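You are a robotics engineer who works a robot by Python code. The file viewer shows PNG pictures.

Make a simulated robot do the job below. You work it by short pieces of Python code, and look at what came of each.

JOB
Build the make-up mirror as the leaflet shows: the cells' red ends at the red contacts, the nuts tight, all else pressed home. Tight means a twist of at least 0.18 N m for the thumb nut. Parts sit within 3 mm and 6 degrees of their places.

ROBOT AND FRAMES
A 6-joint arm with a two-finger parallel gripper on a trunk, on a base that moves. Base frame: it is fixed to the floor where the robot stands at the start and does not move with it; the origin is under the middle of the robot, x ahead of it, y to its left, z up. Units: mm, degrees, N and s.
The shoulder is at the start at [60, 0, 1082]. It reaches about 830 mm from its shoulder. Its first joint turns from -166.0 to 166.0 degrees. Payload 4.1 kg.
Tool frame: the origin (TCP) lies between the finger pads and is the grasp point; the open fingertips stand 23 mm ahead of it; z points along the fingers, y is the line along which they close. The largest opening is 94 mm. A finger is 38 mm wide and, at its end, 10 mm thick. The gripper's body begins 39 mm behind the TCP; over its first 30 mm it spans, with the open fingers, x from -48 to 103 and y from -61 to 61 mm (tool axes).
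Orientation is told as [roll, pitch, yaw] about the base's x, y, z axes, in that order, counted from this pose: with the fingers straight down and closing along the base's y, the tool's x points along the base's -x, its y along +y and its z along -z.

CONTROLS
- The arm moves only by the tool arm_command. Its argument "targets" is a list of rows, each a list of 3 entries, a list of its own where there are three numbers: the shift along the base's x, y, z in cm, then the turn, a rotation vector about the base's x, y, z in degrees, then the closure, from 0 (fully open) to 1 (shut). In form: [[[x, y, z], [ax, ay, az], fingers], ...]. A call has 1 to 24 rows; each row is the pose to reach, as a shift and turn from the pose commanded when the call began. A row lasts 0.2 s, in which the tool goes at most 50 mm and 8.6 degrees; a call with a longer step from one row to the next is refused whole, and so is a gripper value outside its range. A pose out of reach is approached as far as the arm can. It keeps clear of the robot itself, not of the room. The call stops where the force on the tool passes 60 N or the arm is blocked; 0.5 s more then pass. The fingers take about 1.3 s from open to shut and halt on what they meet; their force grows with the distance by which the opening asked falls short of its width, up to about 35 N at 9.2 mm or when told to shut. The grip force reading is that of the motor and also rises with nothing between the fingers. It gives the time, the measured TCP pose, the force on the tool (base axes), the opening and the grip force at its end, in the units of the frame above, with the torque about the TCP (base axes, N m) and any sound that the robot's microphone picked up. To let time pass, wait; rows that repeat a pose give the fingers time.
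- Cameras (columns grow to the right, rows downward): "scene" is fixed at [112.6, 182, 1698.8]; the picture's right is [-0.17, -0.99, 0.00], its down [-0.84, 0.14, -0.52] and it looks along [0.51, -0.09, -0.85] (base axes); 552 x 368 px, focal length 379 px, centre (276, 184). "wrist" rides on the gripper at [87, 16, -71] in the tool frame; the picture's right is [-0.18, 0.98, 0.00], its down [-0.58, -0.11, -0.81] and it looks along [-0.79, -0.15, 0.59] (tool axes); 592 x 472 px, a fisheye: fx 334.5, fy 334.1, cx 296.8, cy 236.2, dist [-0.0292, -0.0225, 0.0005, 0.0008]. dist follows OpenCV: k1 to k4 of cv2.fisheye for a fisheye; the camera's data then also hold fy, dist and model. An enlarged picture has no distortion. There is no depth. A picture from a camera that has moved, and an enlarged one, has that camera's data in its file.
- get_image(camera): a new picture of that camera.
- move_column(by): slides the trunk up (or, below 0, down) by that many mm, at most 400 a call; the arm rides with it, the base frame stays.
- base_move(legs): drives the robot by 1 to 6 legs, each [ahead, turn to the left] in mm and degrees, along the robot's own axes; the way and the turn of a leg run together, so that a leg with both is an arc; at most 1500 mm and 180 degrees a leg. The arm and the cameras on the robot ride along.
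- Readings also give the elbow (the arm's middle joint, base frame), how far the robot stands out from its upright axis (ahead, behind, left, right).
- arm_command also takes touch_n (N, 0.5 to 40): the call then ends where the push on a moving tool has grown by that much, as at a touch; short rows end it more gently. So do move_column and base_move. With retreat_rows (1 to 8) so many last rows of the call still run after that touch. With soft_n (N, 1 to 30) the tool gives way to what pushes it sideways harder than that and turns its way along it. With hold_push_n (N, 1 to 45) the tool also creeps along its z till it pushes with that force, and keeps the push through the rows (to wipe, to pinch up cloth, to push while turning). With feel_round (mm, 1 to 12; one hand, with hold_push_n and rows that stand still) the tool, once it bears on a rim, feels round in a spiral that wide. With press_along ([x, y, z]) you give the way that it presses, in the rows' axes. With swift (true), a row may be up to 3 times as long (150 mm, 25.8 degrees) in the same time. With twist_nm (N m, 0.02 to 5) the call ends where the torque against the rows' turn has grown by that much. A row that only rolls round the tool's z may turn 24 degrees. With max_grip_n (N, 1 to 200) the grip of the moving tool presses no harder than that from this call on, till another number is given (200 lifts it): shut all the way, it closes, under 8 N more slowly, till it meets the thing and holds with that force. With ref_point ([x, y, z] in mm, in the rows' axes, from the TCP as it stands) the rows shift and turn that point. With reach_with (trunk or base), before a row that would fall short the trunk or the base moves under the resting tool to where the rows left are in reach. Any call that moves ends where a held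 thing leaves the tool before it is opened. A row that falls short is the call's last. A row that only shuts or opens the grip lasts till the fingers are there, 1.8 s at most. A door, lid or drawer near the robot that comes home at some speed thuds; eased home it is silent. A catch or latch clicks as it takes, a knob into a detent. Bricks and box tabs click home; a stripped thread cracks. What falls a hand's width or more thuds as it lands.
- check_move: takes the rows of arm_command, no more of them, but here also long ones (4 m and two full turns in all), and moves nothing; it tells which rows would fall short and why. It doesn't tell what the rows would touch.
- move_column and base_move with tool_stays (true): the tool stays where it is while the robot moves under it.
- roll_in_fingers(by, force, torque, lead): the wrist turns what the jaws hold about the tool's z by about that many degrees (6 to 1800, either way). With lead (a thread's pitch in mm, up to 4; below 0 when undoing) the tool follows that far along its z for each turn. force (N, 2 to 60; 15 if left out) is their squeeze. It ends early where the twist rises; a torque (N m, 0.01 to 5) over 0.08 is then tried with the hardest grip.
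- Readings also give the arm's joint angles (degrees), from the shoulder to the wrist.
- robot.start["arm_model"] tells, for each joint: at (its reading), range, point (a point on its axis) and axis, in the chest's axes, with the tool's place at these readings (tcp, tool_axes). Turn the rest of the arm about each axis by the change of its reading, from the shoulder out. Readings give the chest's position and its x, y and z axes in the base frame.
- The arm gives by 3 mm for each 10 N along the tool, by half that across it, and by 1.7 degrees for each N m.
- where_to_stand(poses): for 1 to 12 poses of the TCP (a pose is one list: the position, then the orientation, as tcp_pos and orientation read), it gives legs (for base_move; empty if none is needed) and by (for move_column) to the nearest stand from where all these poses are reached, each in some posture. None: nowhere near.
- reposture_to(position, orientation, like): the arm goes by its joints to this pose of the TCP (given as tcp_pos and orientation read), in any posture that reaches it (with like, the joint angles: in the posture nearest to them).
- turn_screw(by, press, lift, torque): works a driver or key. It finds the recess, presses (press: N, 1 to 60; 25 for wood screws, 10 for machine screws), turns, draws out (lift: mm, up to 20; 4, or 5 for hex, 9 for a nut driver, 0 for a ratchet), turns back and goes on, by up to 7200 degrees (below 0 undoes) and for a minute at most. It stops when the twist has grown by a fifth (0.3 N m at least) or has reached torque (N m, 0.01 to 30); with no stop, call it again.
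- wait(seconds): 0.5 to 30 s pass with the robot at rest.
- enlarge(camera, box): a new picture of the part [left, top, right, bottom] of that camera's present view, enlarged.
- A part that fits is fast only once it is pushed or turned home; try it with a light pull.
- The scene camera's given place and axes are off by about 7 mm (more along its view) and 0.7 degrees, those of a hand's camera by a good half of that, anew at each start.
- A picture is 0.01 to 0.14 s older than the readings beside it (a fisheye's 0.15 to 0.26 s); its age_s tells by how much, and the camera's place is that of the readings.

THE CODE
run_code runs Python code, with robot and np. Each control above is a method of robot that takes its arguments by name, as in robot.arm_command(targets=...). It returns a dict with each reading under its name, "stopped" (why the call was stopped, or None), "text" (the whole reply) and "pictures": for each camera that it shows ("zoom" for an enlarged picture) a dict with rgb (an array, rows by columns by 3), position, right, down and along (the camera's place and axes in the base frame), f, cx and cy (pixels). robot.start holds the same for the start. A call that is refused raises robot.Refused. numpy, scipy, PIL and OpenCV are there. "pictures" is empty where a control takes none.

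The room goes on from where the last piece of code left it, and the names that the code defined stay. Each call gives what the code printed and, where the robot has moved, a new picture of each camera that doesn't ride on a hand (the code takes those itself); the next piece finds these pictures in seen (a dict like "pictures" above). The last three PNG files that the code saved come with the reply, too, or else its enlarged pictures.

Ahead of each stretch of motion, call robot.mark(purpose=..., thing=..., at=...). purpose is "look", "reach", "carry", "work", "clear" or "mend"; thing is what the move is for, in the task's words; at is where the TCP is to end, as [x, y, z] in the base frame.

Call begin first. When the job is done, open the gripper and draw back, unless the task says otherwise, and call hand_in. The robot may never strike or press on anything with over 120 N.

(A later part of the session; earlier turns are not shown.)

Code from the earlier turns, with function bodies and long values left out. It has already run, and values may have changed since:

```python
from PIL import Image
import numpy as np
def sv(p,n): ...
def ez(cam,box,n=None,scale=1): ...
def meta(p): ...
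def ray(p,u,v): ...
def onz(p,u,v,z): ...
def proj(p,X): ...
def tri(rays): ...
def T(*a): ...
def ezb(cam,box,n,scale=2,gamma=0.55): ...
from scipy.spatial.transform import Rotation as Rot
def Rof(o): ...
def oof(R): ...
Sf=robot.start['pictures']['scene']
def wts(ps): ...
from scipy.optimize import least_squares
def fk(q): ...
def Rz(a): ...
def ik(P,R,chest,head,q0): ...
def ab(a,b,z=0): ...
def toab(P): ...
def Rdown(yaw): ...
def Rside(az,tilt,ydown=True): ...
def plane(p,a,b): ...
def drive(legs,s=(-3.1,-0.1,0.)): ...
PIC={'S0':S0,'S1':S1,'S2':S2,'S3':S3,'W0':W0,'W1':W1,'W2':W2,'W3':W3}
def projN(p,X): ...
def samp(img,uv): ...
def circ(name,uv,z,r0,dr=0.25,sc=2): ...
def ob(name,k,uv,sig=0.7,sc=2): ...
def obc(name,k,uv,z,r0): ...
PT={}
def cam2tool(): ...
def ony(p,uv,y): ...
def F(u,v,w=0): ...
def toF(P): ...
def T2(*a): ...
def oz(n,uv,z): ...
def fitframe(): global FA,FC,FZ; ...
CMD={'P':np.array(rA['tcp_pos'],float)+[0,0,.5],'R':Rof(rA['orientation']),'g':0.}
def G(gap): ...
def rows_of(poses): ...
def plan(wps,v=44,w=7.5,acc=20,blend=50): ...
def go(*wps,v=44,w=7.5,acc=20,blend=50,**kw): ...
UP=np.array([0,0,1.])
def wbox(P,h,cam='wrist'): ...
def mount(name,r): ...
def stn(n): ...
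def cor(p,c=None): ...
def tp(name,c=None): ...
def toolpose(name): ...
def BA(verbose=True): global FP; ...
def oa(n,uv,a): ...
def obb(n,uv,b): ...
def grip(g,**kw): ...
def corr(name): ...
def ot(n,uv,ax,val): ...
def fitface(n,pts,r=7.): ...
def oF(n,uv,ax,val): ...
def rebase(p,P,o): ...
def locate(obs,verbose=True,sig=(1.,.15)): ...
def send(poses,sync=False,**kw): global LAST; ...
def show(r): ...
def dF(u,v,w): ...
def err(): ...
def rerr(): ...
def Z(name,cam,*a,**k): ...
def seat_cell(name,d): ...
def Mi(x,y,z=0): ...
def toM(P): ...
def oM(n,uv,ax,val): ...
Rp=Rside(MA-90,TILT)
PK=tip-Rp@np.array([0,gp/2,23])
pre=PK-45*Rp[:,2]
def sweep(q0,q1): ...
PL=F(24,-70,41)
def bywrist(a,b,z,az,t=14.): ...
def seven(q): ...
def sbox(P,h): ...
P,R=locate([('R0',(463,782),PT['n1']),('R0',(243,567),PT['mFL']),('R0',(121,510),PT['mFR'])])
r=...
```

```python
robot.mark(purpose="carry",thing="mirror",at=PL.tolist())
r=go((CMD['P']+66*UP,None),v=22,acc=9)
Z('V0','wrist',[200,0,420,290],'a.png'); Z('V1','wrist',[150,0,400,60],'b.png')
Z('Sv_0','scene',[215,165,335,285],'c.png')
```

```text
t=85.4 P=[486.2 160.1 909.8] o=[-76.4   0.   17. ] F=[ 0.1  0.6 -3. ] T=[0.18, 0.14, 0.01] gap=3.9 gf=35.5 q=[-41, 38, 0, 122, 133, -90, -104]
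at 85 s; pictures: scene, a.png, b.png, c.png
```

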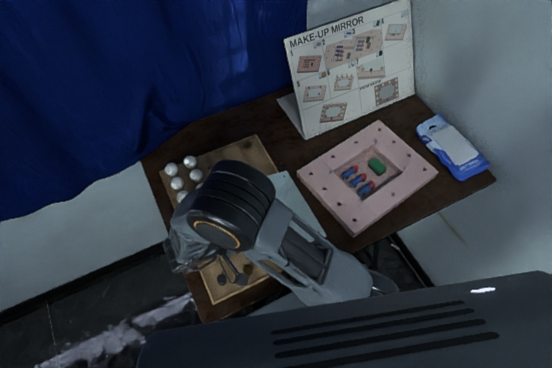

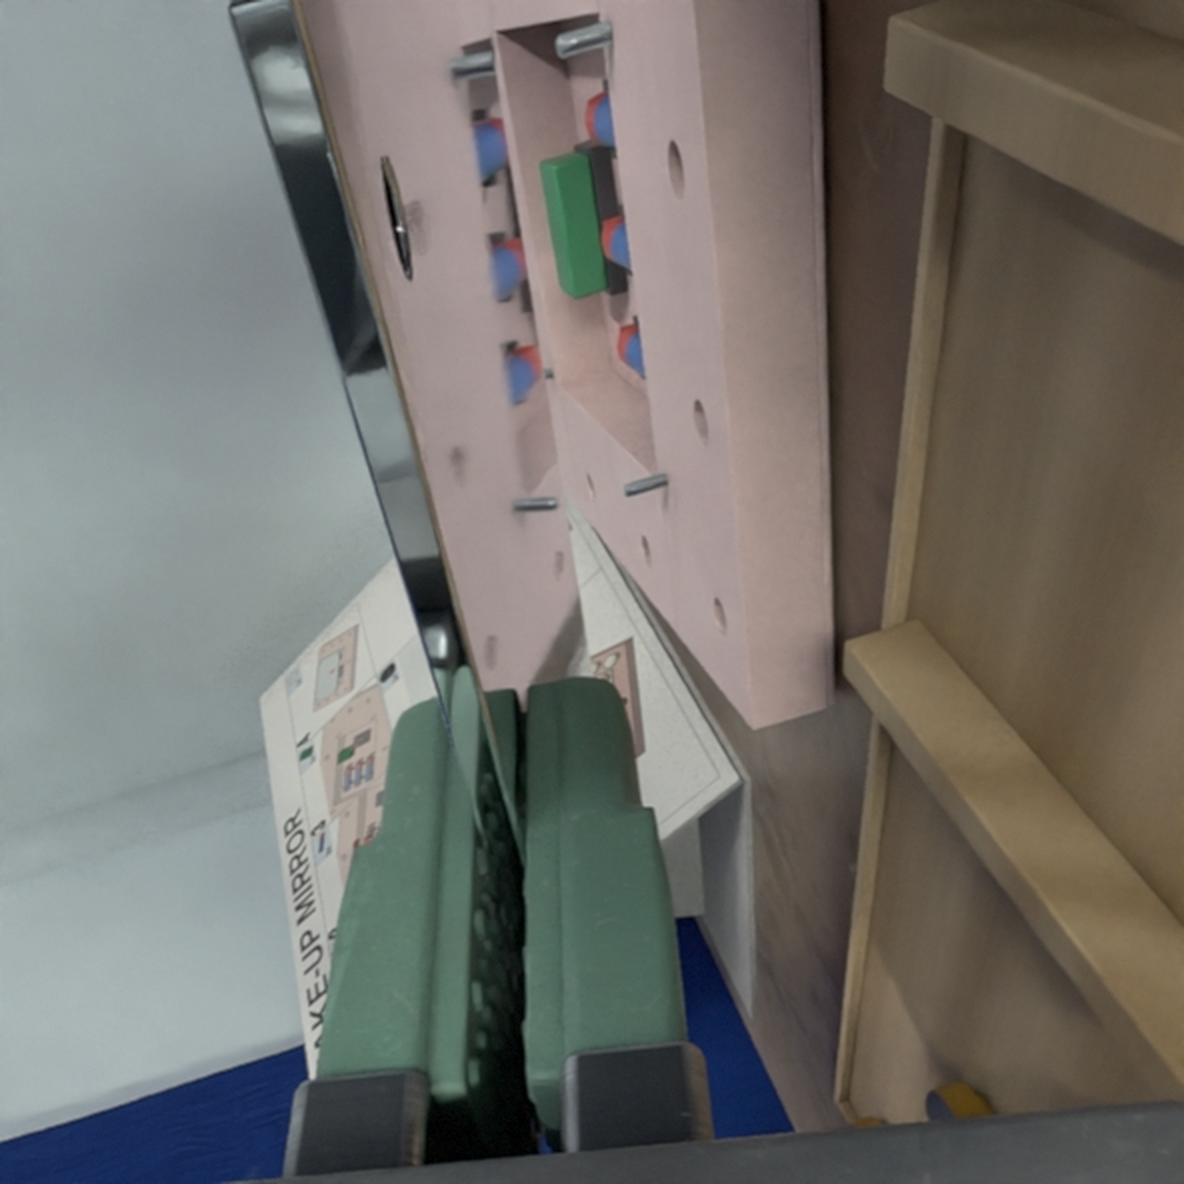

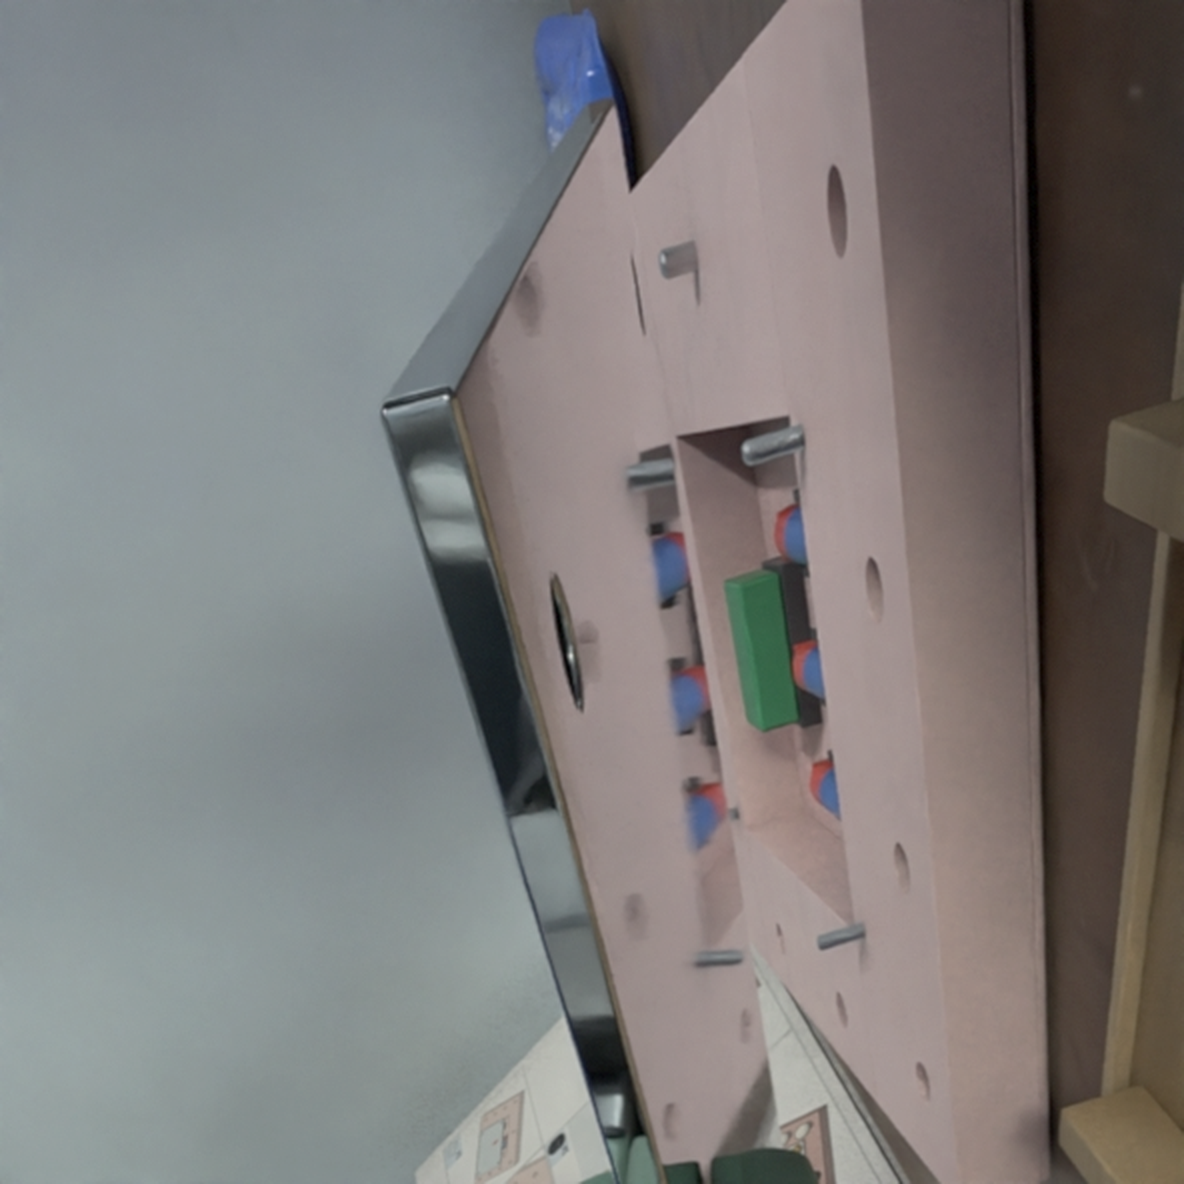

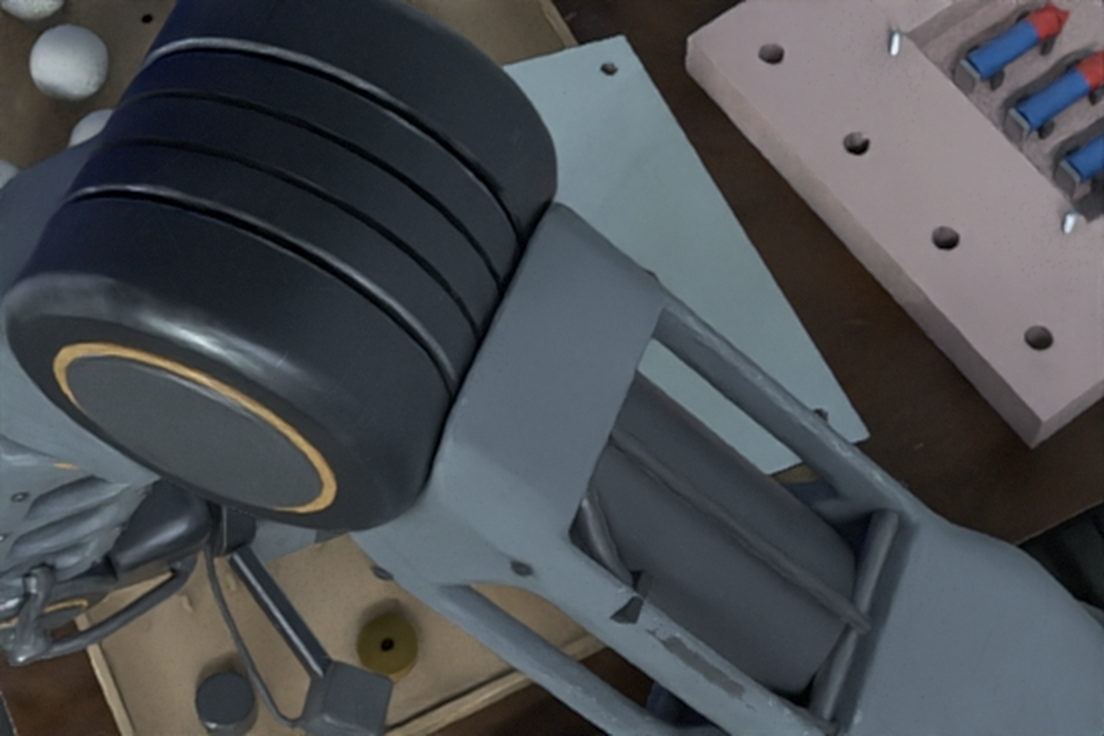

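```python
HX,HZ,SX,SZ,TK=88.85,57.9,103.6,72.7,4.
def mpt(v,l): return v[:3]+Rot.from_rotvec(np.radians(v[3:6])).apply(np.array(l,float))
def lineres(p,A,B,uv):
    a=projN(p,A);b=projN(p,B);d=(b-a)/np.linalg.norm(b-a);e=np.array(uv)/2-a; return e[0]*d[1]-e[1]*d[0]
def fitmirror(wp,wl,sp,Pt,Rt,v0=None):
    def f(v):
        o=[(projN(tp(n),mpt(v,l))-np.array(uv)/2)/s for n,uv,l,s in wp]
        o+=[[lineres(tp(n),mpt(v,a),mpt(v,b),uv)/s] for n,uv,a,b,s in wl]
        o+=[(projN(cor(PIC[n]),Pt+v[6:9]+Rt@mpt(v,l))-np.array(uv)/2)/s for n,uv,l,s in sp]
        o+=[v[6:9]/.7,[mpt(v,[24,0,-60])[1]/.3]]
        return np.concatenate(o)
    s=least_squares(f,np.r_[-24,0,72,0,0,0,0,0,0.] if v0 is None else v0); print(s.x.round(2).tolist(),'\nsd',np.sqrt(np.diag(np.linalg.inv(s.jac.T@s.jac))).round(2).tolist(),'\nres',s.fun.round(1).tolist()); return s.x
Pt,Rt=locate([('V1',(836,211),PT['hFL']),('V1',(875,588),PT['hL2']),('V1',(901,863),PT['hL3']),('V1',(923,1080),PT['hBL']),('V0',(557,45),PT['stFL']),('V0',(626,490),PT['stBL']),('V0',(676,168),PT['hL2']),('V0',(700,420),PT['hL3']),('V0',(719,613),PT['hBL'])]); print(Pt,oof(Rt),CMD['P'])
h=TK/2
wp=[('V1',(455,394),[SX,h,-SZ],1.5),('V1',(383,409),[SX,-h,-SZ],1.5),('V1',(615,106),[SX,h,SZ],1.5),('V1',(567,641),[HX,h,-HZ],1),('V1',(639,294),[HX,h,HZ],1.2),('V0',(397,218),[HX,h,-HZ],1)]
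wl=[('V0',uv,[SX,h,-SZ],[0,h,-SZ],1) for uv in [(441,545),(524,870)]]+[('V0',uv,[SX,-h,-SZ],[0,-h,-SZ],1) for uv in [(345,375),(440,700)]]+[('V0',uv,[SX,h,SZ],[-SX,h,SZ],1) for uv in [(497,33),(560,440),(580,610)]]
sp=[('Sv_0',(609,68),[-HX,-h,HZ],.5),('Sv_0',(624,35),[-SX,-h,SZ],.8),('Sv_0',(868,438),[SX,-h,SZ],.8)]
MV=fitmirror(wp,wl,sp,Pt,Rt)
MV0=fitmirror(wp,wl,[],Pt,Rt)
```

```text
st [1.38, 0.54, -1.09, 0.01, 0.17, 0.12] res [0.1, -0.8, -0.5, -0.4, 0.6, 1.5, 0.3, 0.2, 0.5, -0.0, -0.8, -0.8, -0.2, -0.0, 0.5, 0.3, 0.7, 1.0]
[485.8 161.1 907.5] [-76.2   0.1  17. ] [486.3 160.2 908.7]
[-24.08, -0.2, 74.74, -0.49, 0.07, 0.3, -0.12, 0.59, -0.1] 
sd [0.12, 0.16, 0.51, 0.08, 0.07, 0.11, 0.44, 0.48, 0.62] 
res [1.3, -0.7, -1.0, 1.0, 1.6, -1.6, 0.8, -0.1, 1.3, 0.9, 0.9, -0.7, -1.3, -2.2, 2.9, 1.1, 2.1, 1.9, -1.3, 0.1, 0.8, -0.7, -0.2, 1.2, -1.2, -0.2, 0.8, -0.1, -2.0]
[-24.16, -0.16, 75.11, -0.5, 0.06, 0.23, 0.0, 0.0, 0.0] 
sd [0.13, 0.18, 0.65, 0.08, 0.07, 0.12, 0.7, 0.7, 0.7] 
res [1.2, -0.5, -1.0, 1.2, 1.5, -1.3, 0.6, -0.4, 1.2, 1.2, 0.7, -0.9, -1.4, -2.4, 2.8, 0.8, 2.2, 1.8, -1.5, 0.0, 0.0, 0.0, -2.0]
at 85 s; pictures: none, as the robot has not moved
```

```python
def tool_for(w,tilt=13.,du=0,dv=0,MV=None):
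    Rm=Rside(FA+90,tilt); R=Rm@Rot.from_rotvec(np.radians(MV[3:6])).as_matrix().T
    return F(du,57.55+dv,w)-R@mpt(MV,[0,0,HZ]),R
Ph,Rl=tool_for(27,MV=MV); print(toF(Ph),oof(Rl))
CW=[bywrist(535,-60,950,-82),bywrist(440,-290,950,-55),(Ph+40*UP,Rl),(Ph,None)]
ps=plan(CW,v=40,w=6.8,acc=12,blend=110); print(len(ps))
r=robot.check_move(targets=rows_of(ps[:24])); print(r['text'])
```

```text
[ 24.2 -71.8  56.1] [-77.5   0.3 116.9]
25
every row is in reach
at 85 s; pictures: scene
```

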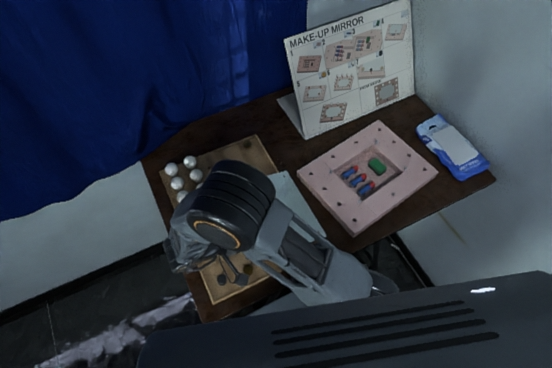

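```python
ps=plan(CW,v=42,w=7.2,acc=13,blend=110); print(len(ps))
robot.mark(purpose="carry",thing="mirror",at=(Ph-17*UP).tolist())
r=send(ps[:24])
if len(ps)>24 and not r['stopped']: r=send(ps[24:])
Z('X0','wrist',[200,0,420,290],'a.png'); Z('X1','wrist',[150,0,400,60],'b.png')
Z('Sw_0','scene',sbox(F(0,0,20),48),'c.png')
```

```text
24
t=90.8 P=[ 595.9 -227.8  866. ] o=[-77.4   0.6 117. ] F=[ 0.4 -0.8 -3.1] T=[-0.11, 0.13, 0.02] gap=3.9 gf=35.1 q=[76, 47, 0, 118, -88, -77, -75]
at 91 s; pictures: scene, a.png, b.png, c.png
```

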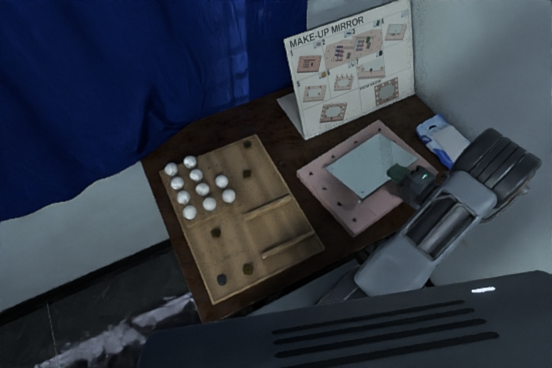

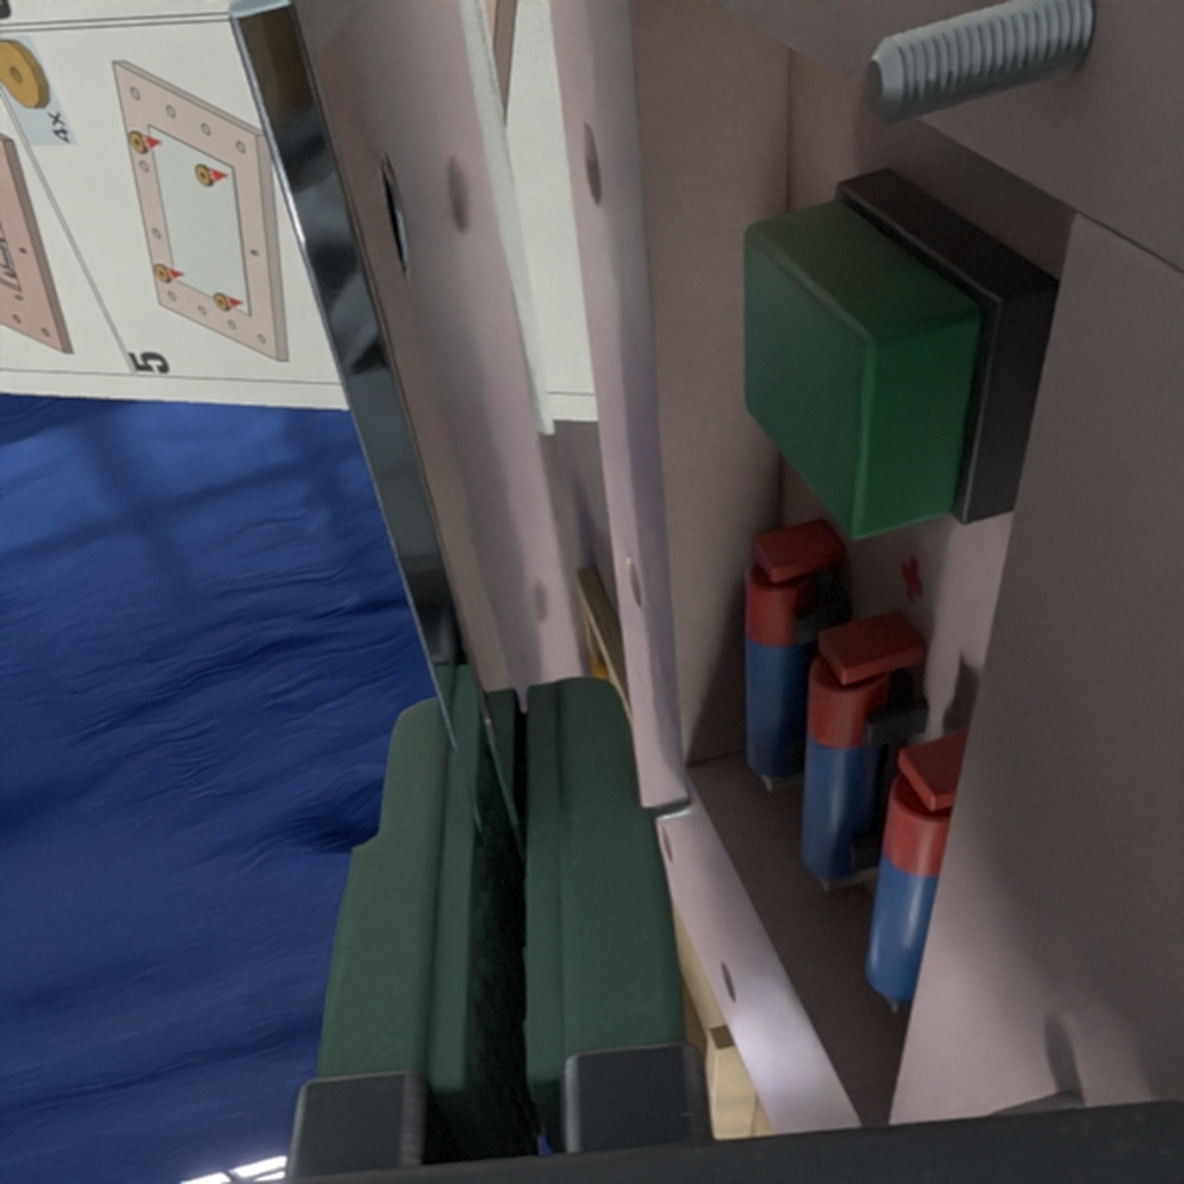

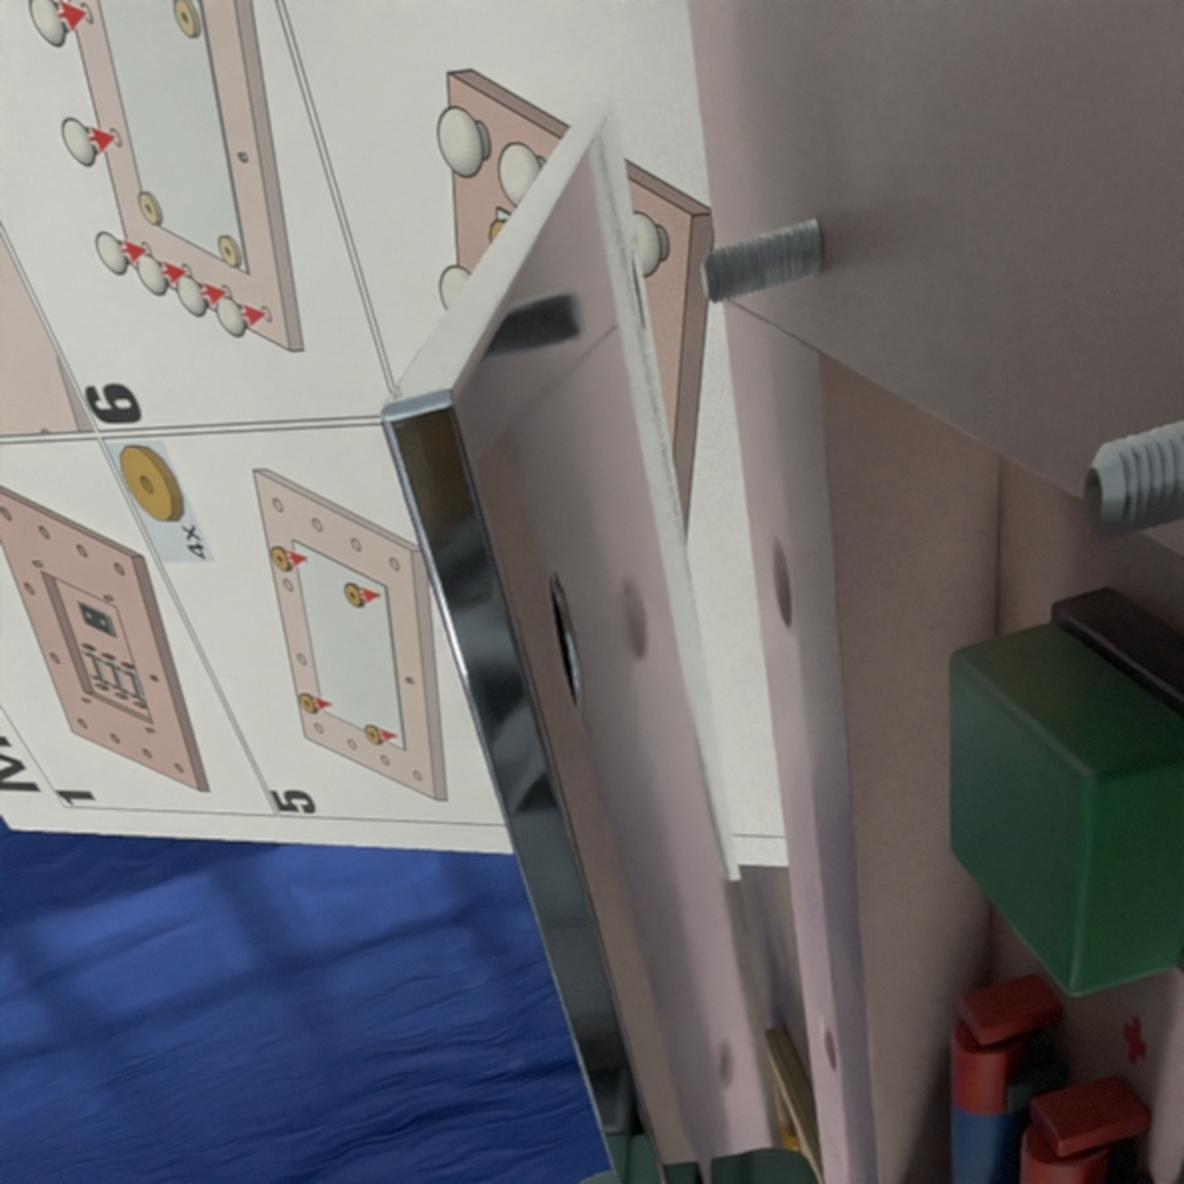

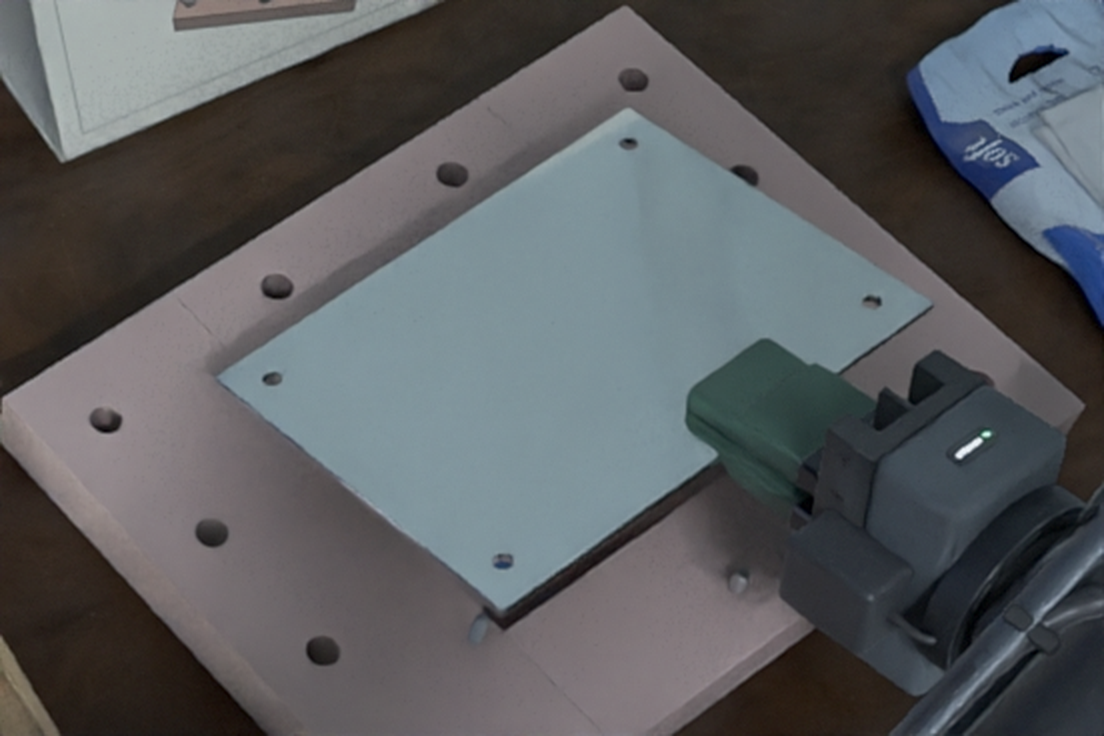

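```python
def crop(names,f,half=60,sc=4):
    ims=[]
    for n,X in names:
        p=PIC[n]; c=projN(cor(p),np.array(X)); im=Image.fromarray((255*(p['rgb']/255.)**.7).astype(np.uint8))
        x,y=int(round(c[0])),int(round(c[1])); ims.append(np.array(im.crop((x-half,y-half,x+half,y+half)).resize((2*half*sc,)*2,Image.LANCZOS))); print(n,x-half,y-half,'pred',((c-[x-half,y-half])*sc).round(1))
    rows=[np.hstack(ims[i:i+2]) for i in range(0,len(ims),2)]; Image.fromarray(np.vstack(rows)).save(f)
STUD={'FL':F(-88.75,-58.2,15),'FR':F(88.85,-58.2,15),'BL':F(-88.75,57.55,15),'BR':F(88.85,57.55,15)}
obs=[('X1',(704,277),STUD['BR']),('X1',(1093,496),STUD['FR']),('X0',(874,88),STUD['FR']),('X1',(782,581),PT['hB3']),('X0',(592,163),PT['hB3']),('X0',(634,581),PT['hB2']),('X0',(668,845),PT['hBL']),('X0',(729,982),PT['hL3']),('X0',(686,766),PT['vBL']),('X0',(1074,213),PT['vFR']),('X1',(819,351),PT['vBR'])]
Pt,Rt=locate(obs,sig=(1.5,.25)); print(toF(Pt),oof(Rt),toF(CMD['P']),oof(CMD['R']))
ML={'BL':[-HX,-h,HZ],'BR':[HX,-h,HZ],'FL':[-HX,-h,-HZ],'FR':[HX,-h,-HZ]}
for k,l in ML.items():
    X=Pt+Rt@mpt(MV,l); print(k,toF(X),'mid',toF(Pt+Rt@mpt(MV,[l[0],0,l[2]]))); Z('Sw_'+k,'scene',sbox(X,20))
crop([('Sw_'+k,Pt+Rt@mpt(MV,l)) for k,l in ML.items()],'a.png',half=30,sc=9)
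crop([('Sy_'+k,STUD[k]) for k in ML],'b.png',half=30,sc=9)
```

```text
st [1.01, 0.03, 0.3, -0.08, 0.02, 0.15] res [-0.3, -1.3, -0.3, 0.0, -0.2, -1.3, 0.2, 1.0, 0.2, 0.6, 0.5, -0.3, -0.2, -1.4, 0.2, -0.2, -0.6, -0.5, 0.6, 1.2, 0.2, 1.6]
[ 24.  -72.1  54.4] [-77.3   0.5 117. ] [ 24.2 -71.8  56.1] [-77.5   0.3 116.9]
BL [-89.1  57.4  26.3] mid [-89.1  57.   24.3]
BR [88.6 57.7 27. ] mid [88.6 57.3 25.1]
FL [-89.  -55.3  52.7] mid [-89.  -55.8  50.8]
FR [ 88.7 -55.   53.4] mid [ 88.7 -55.5  51.5]
Sw_BL 244 156 pred [272.4 267.1]
Sw_BR 247 152 pred [270.9 266.8]
Sw_FL 246 152 pred [267.1 271. ]
Sw_FR 244 154 pred [269.5 273.4]
Sy_BL 249 139 pred [271.8 268.6]
Sy_BR 248 138 pred [273.3 273.5]
Sy_FL 255 142 pred [269.6 266. ]
Sy_FR 250 142 pred [272.3 270.4]
at 91 s; pictures: a.png, b.png
```

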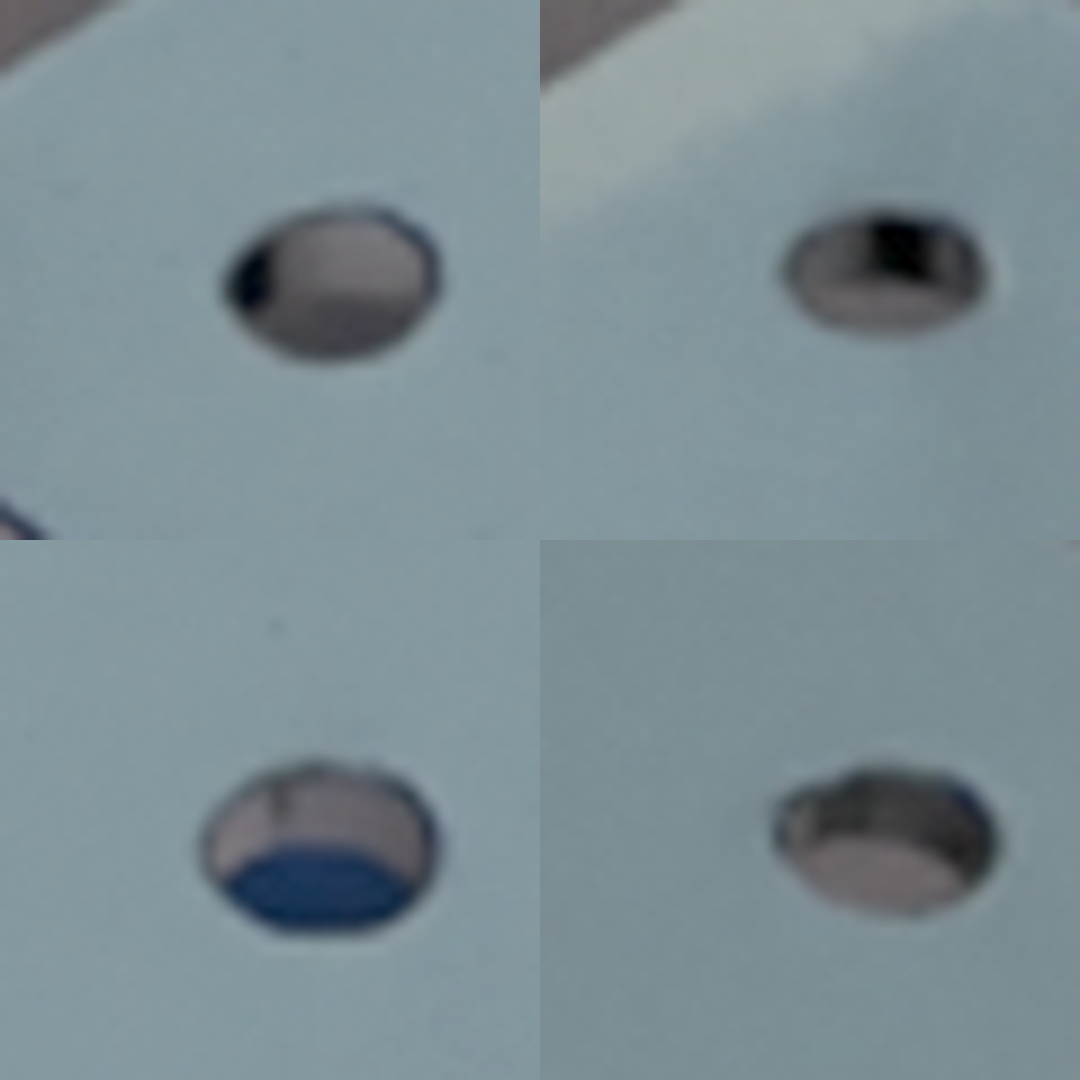

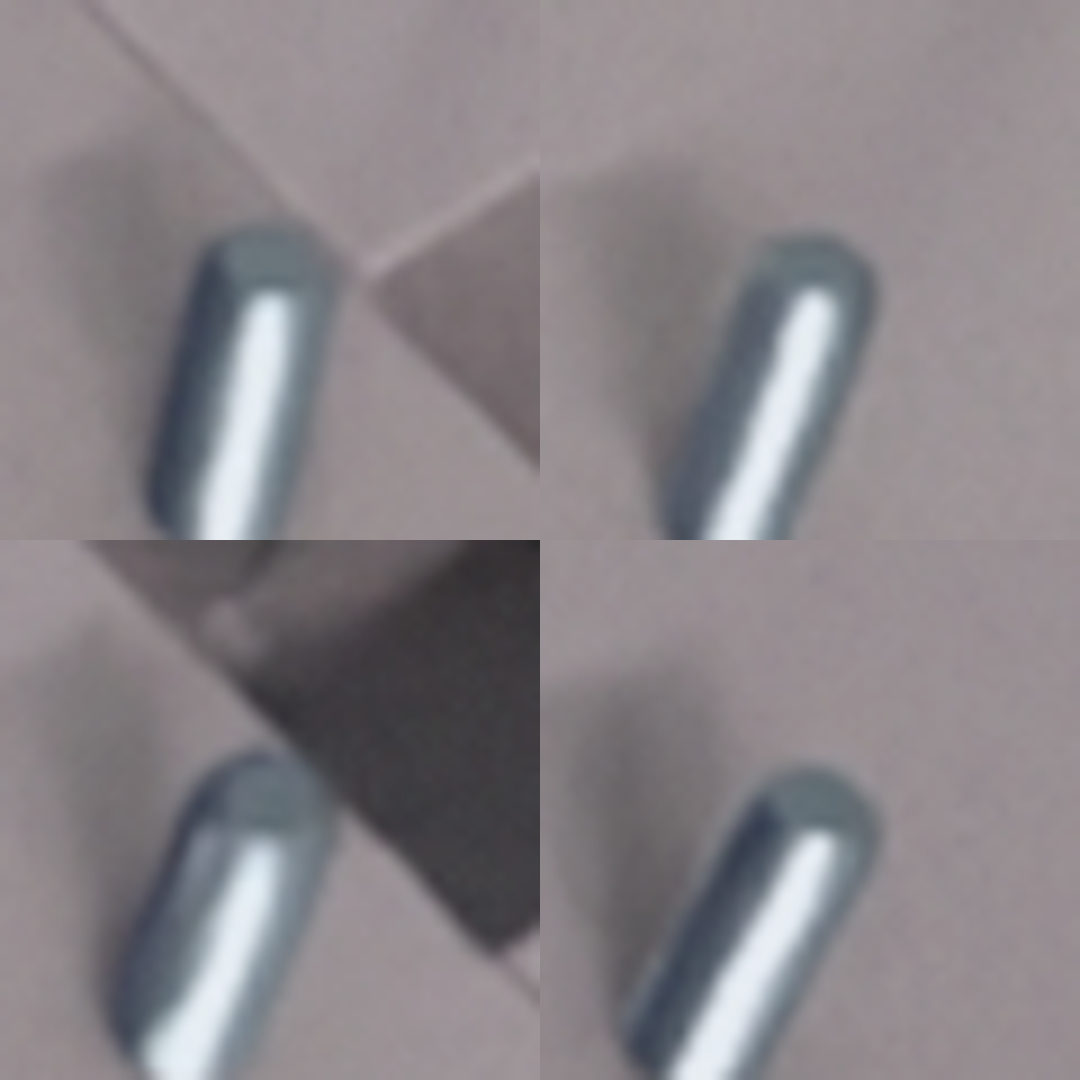

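```python
for k,uv in {'hBL':(105,420),'hL3':(212,532),'hL2':(323,650),'hB2':(277,287),'hB3':(452,175),'hBR':(633,80)}.items():
    c,rr=circ('Sw_0',uv,FZ,6.1); print(k,(toF(onz(cor(PIC['Sw_0']),*c,FZ))-toF(PT[k])).round(2).tolist())
for k,uv in {'BL':(272,379),'BR':(628,144),'FL':(503,561),'FR':(872,302)}.items():
    X=Pt+Rt@mpt(MV,ML[k]); print(k,toF(oz('Sw_0',uv,X[2])),toF(X))
for k,(x0,y0,x,y) in {'BL':(244,156,334,283),'BR':(247,152,346,272),'FL':(246,152,321,309),'FR':(244,154,347,299)}.items():
    X=Pt+Rt@mpt(MV,ML[k]); print(k,toF(onz(cor(PIC['Sw_'+k]),x0+x/9,y0+y/9,X[2])))
for k,uv in {'BL':(215,377),'BR':(628,106),'FL':(499,611),'FR':(935,304)}.items():
    l=[np.sign(ML[k][0])*SX,-h,np.sign(ML[k][2])*SZ]; X=Pt+Rt@mpt(MV,l); print('corner',k,toF(oz('Sw_0',uv,X[2])),toF(X))
print('finger',[ (projN(cor(PIC['Sw_0']),Pt+Rt@np.array(x))*2).round() for x in ([19,-12,23],[-19,-12,23],[19,-16,7],[-19,-16,7])])
Z('Sw_f','scene',sbox(Pt,20),'a.png')
```

```text
hBL [-0.13, -0.37, 0.01]
hL3 [0.02, -0.07, 0.01]
hL2 [0.03, 0.13, 0.0]
hB2 [0.19, -0.02, 0.0]
hB3 [0.53, 0.32, -0.01]
hBR [0.26, -0.02, -0.01]
BL [-88.1  55.7  26.3] [-89.1  57.4  26.3]
BR [90.4 56.3 27. ] [88.6 57.7 27. ]
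FL [-88.4 -57.1  52.7] [-89.  -55.3  52.7]
FR [ 90.  -57.4  53.4] [ 88.7 -55.   53.4]
BL [-87.9  55.7  26.3]
BR [90.6 56.  27. ]
FL [-88.6 -57.3  52.7]
FR [ 90.  -57.2  53.4]
corner BL [-102.3   70.1   22.8] [-103.8   71.8   22.8]
corner BR [106.   70.9  23.7] [103.4  72.2  23.7]
corner FL [-104.6  -71.3   56. ] [-103.8  -69.7   56. ]
corner FR [104.6 -72.2  56.9] [103.4 -69.4  56.9]
finger [array([763., 335.]), array([686., 390.]), array([800., 351.]), array([722., 407.])]
at 91 s; pictures: a.png
```

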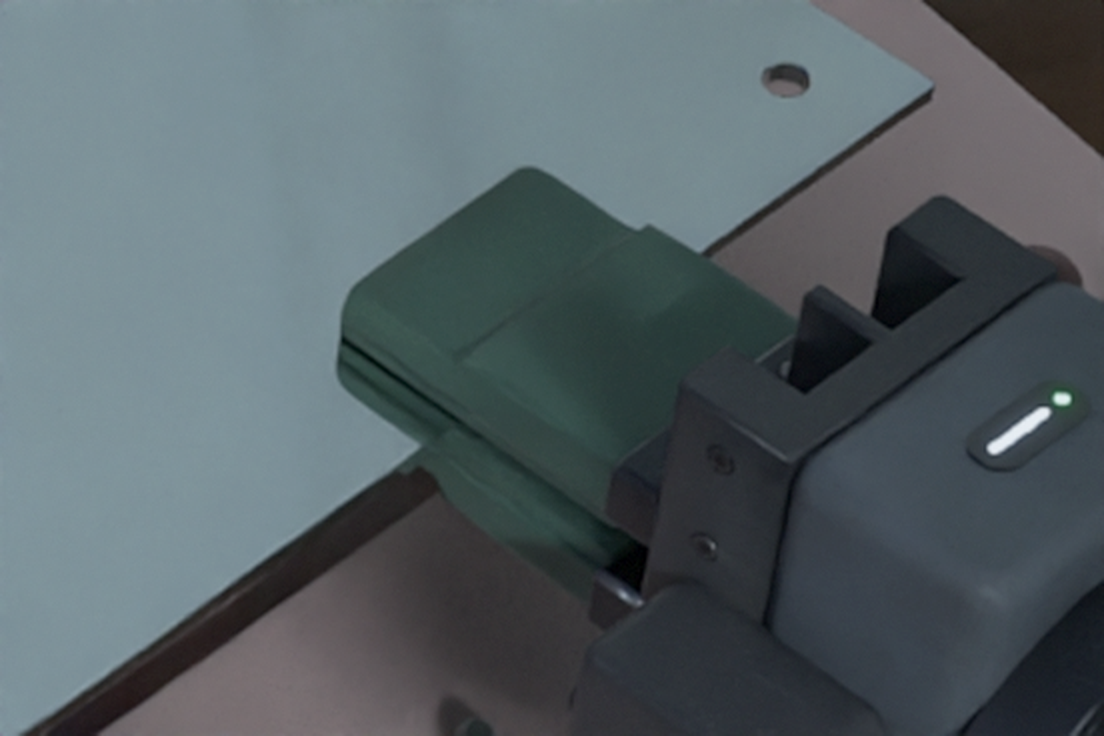

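```python
def jointfit(wobs,wp,wl,sp,sf,P0,R0_,v0):
    def cam(n,P,R):
        t=tp(n); q=dict(t); q['position']=P+R@t['position']; q['right']=R@t['right'];q['down']=R@t['down'];q['along']=R@t['along']; return q
    def f(x):
        P=P0+x[:3];R=Rot.from_rotvec(np.radians(x[3:6])).as_matrix()@R0_;v=x[6:12]; D=np.array([HX,HZ,SX,SZ])+x[12:16]
        def L(l): 
            l=list(l); l[0]=np.sign(l[0])*(D[0] if abs(abs(l[0])-HX)<.01 else D[2]) if l[0] else 0; l[2]=np.sign(l[2])*(D[1] if abs(abs(l[2])-HZ)<.01 else D[3]); return l
        o=[(projN(cam(n,P,R),X)-np.array(uv)/2)/1.5 for n,uv,X in wobs]
        o+=[(projN(tp(n),mpt(v,L(l)))-np.array(uv)/2)/(s*1.5) for n,uv,l,s in wp]
        o+=[[lineres(tp(n),mpt(v,L(a)),mpt(v,L(b)),uv)/(s*1.5)] for n,uv,a,b,s in wl]
        o+=[(projN(cor(PIC[n]),P+R@mpt(v,L(l)))-np.array(uv))/s for n,uv,l,s in sp]
        o+=[(projN(cor(PIC[n]),P+R@np.array(l))-np.array(uv)/2)/s for n,uv,l,s in sf]
        o+=[x[:3]/1.,x[3:6]/.3,x[12:16]/[.2,.2,.6,.6],[mpt(v,[24,0,-60])[1]/.3]]
        return np.concatenate(o)
    s=least_squares(f,np.r_[np.zeros(6),v0[:6],np.zeros(4)],loss='soft_l1',f_scale=2); x=s.x
    print(x.round(2).tolist(),'\nsd',np.sqrt(np.diag(np.linalg.inv(s.jac.T@s.jac))).round(2).tolist(),'\nres',s.fun.round(1).tolist())
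    P=P0+x[:3];R=Rot.from_rotvec(np.radians(x[3:6])).as_matrix()@R0_
    for k,l in ML.items(): print(k,'mid',toF(P+R@mpt(x[6:12],[l[0],0,l[2]])).round(2).tolist())
    return P,R,x[6:12]
sp=[('Sw_'+k,(x0+x/9,y0+y/9),ML[k],.6) for k,(x0,y0,x,y) in {'BL':(244,156,334,283),'BR':(247,152,346,272),'FL':(246,152,321,309),'FR':(244,154,347,299)}.items()]
sp+=[('Sw_0',np.array(uv)/2,[np.sign(ML[k][0])*SX,-h,np.sign(ML[k][2])*SZ],.8) for k,uv in {'BL':(215,377),'BR':(628,106),'FL':(499,611),'FR':(935,304)}.items()]
wpx=[('X1',(455,393),[SX,h,-SZ],1.5),('X1',(383,409),[SX,-h,-SZ],1.5),('X1',(567,641),[HX,h,-HZ],1),('X1',(639,294),[HX,h,HZ],1.2),('X0',(397,218),[HX,h,-HZ],1)]
Pj,Rj,MVj=jointfit(obs,wp+wpx,wl,sp,[],CMD['P'],CMD['R'],MV)
def otop(n,uv):
    o,d=ray(cor(PIC[n]),uv[0]/2,uv[1]/2); o=Rj.T@(o-Pj); d=Rj.T@d; return o+d*(-2-o[1])/d[1]
print([otop('Sw_f',uv) for uv in [(339,342),(420,445),(703,252),(934,86)]])
```

```text
[-1.0, -0.62, -1.31, -0.33, 0.06, 0.0, -23.68, -0.0, 73.48, -0.23, 0.17, 0.12, 0.06, 0.01, -0.07, -0.15] 
sd [0.34, 0.27, 0.21, 0.11, 0.11, 0.07, 0.17, 0.21, 0.44, 0.1, 0.07, 0.13, 0.12, 0.1, 0.15, 0.28] 
res [0.7, 0.2, 0.1, -0.0, 0.1, -0.9, 0.6, 1.2, 0.6, 0.9, 0.6, -0.2, -0.0, -1.1, 0.3, -0.5, -0.2, -0.6, -0.1, 0.4, 0.7, 2.0, 0.6, -0.6, -1.2, 0.7, -0.1, -1.9, 0.4, 0.2, -0.3, -0.4, 0.4, -0.3, 0.6, -0.4, -1.2, 0.7, 0.4, 0.2, -0.3, -0.4, 0.4, -0.3, -1.2, -2.1, 2.2, 0.6, 2.4, 1.7, -0.7, -0.6, 0.3, -0.1, 0.5, 0.3, -0.1, -0.6, 0.4, -0.3, 0.3, -0.0, 1.2, 2.2, -0.9, -1.2, -0.6, -1.0, -0.6, -1.3, -1.1, 0.2, 0.0, 0.3, 0.1, -0.1, -0.3, -0.7]
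BL mid [-88.11, 55.13, 24.73]
BR mid [89.58, 54.97, 26.19]
FL mid [-88.42, -57.73, 50.68]
FR mid [89.27, -57.88, 52.13]
[array([-19.4,  -2. ,  22.8]), array([-25.8,  -2. ,   1.5]), array([30.6, -2. ,  0.2]), array([79.3, -2. ,  0.2])]
at 91 s; pictures: none, as the robot has not moved
```

```python
piv=Pj+Rj@mpt(MVj,[0,0,HZ]); dRr=Rot.from_rotvec(np.radians(.45)*dF(0,1,0)).as_matrix()
Pn=piv+dRr@(Pj-piv)+dF(-.55,2.45,0); sh=Pn-Pj; w0=toF(piv)[2]; print(sh,w0)
p0=CMD['P']+sh; Rn=dRr@CMD['R']
r=go((p0-(w0-20.5)*UP,Rn),v=3,acc=3)
Z('Su_0','scene',sbox(F(0,0,20),48),'a.png')
for k in ('BL','BR'): Z('Su_'+k,'scene',sbox(STUD[k],20))
crop([('Su_'+k,STUD[k]+7.5*UP) for k in ('BL','BR')],'b.png',half=30,sc=9)
Z('Y1','wrist',[150,0,400,60],'c.png')
```

```text
[ 2.   1.4 -0.2] 25.46078537572862
t=91.5 P=[ 598.3 -226.5  861.7] o=[-77.4   0.  117. ] F=[ 0.8  0.3 -2.9] T=[-0.16, 0.16, -0.01] gap=3.9 gf=35.2 q=[75, 48, 0, 118, -88, -76, -75] 
Su_BL 252 143 pred [273.8 274.4]
Su_BR 254 142 pred [268.9 271.1]
at 92 s; pictures: scene, a.png, b.png, c.png
```

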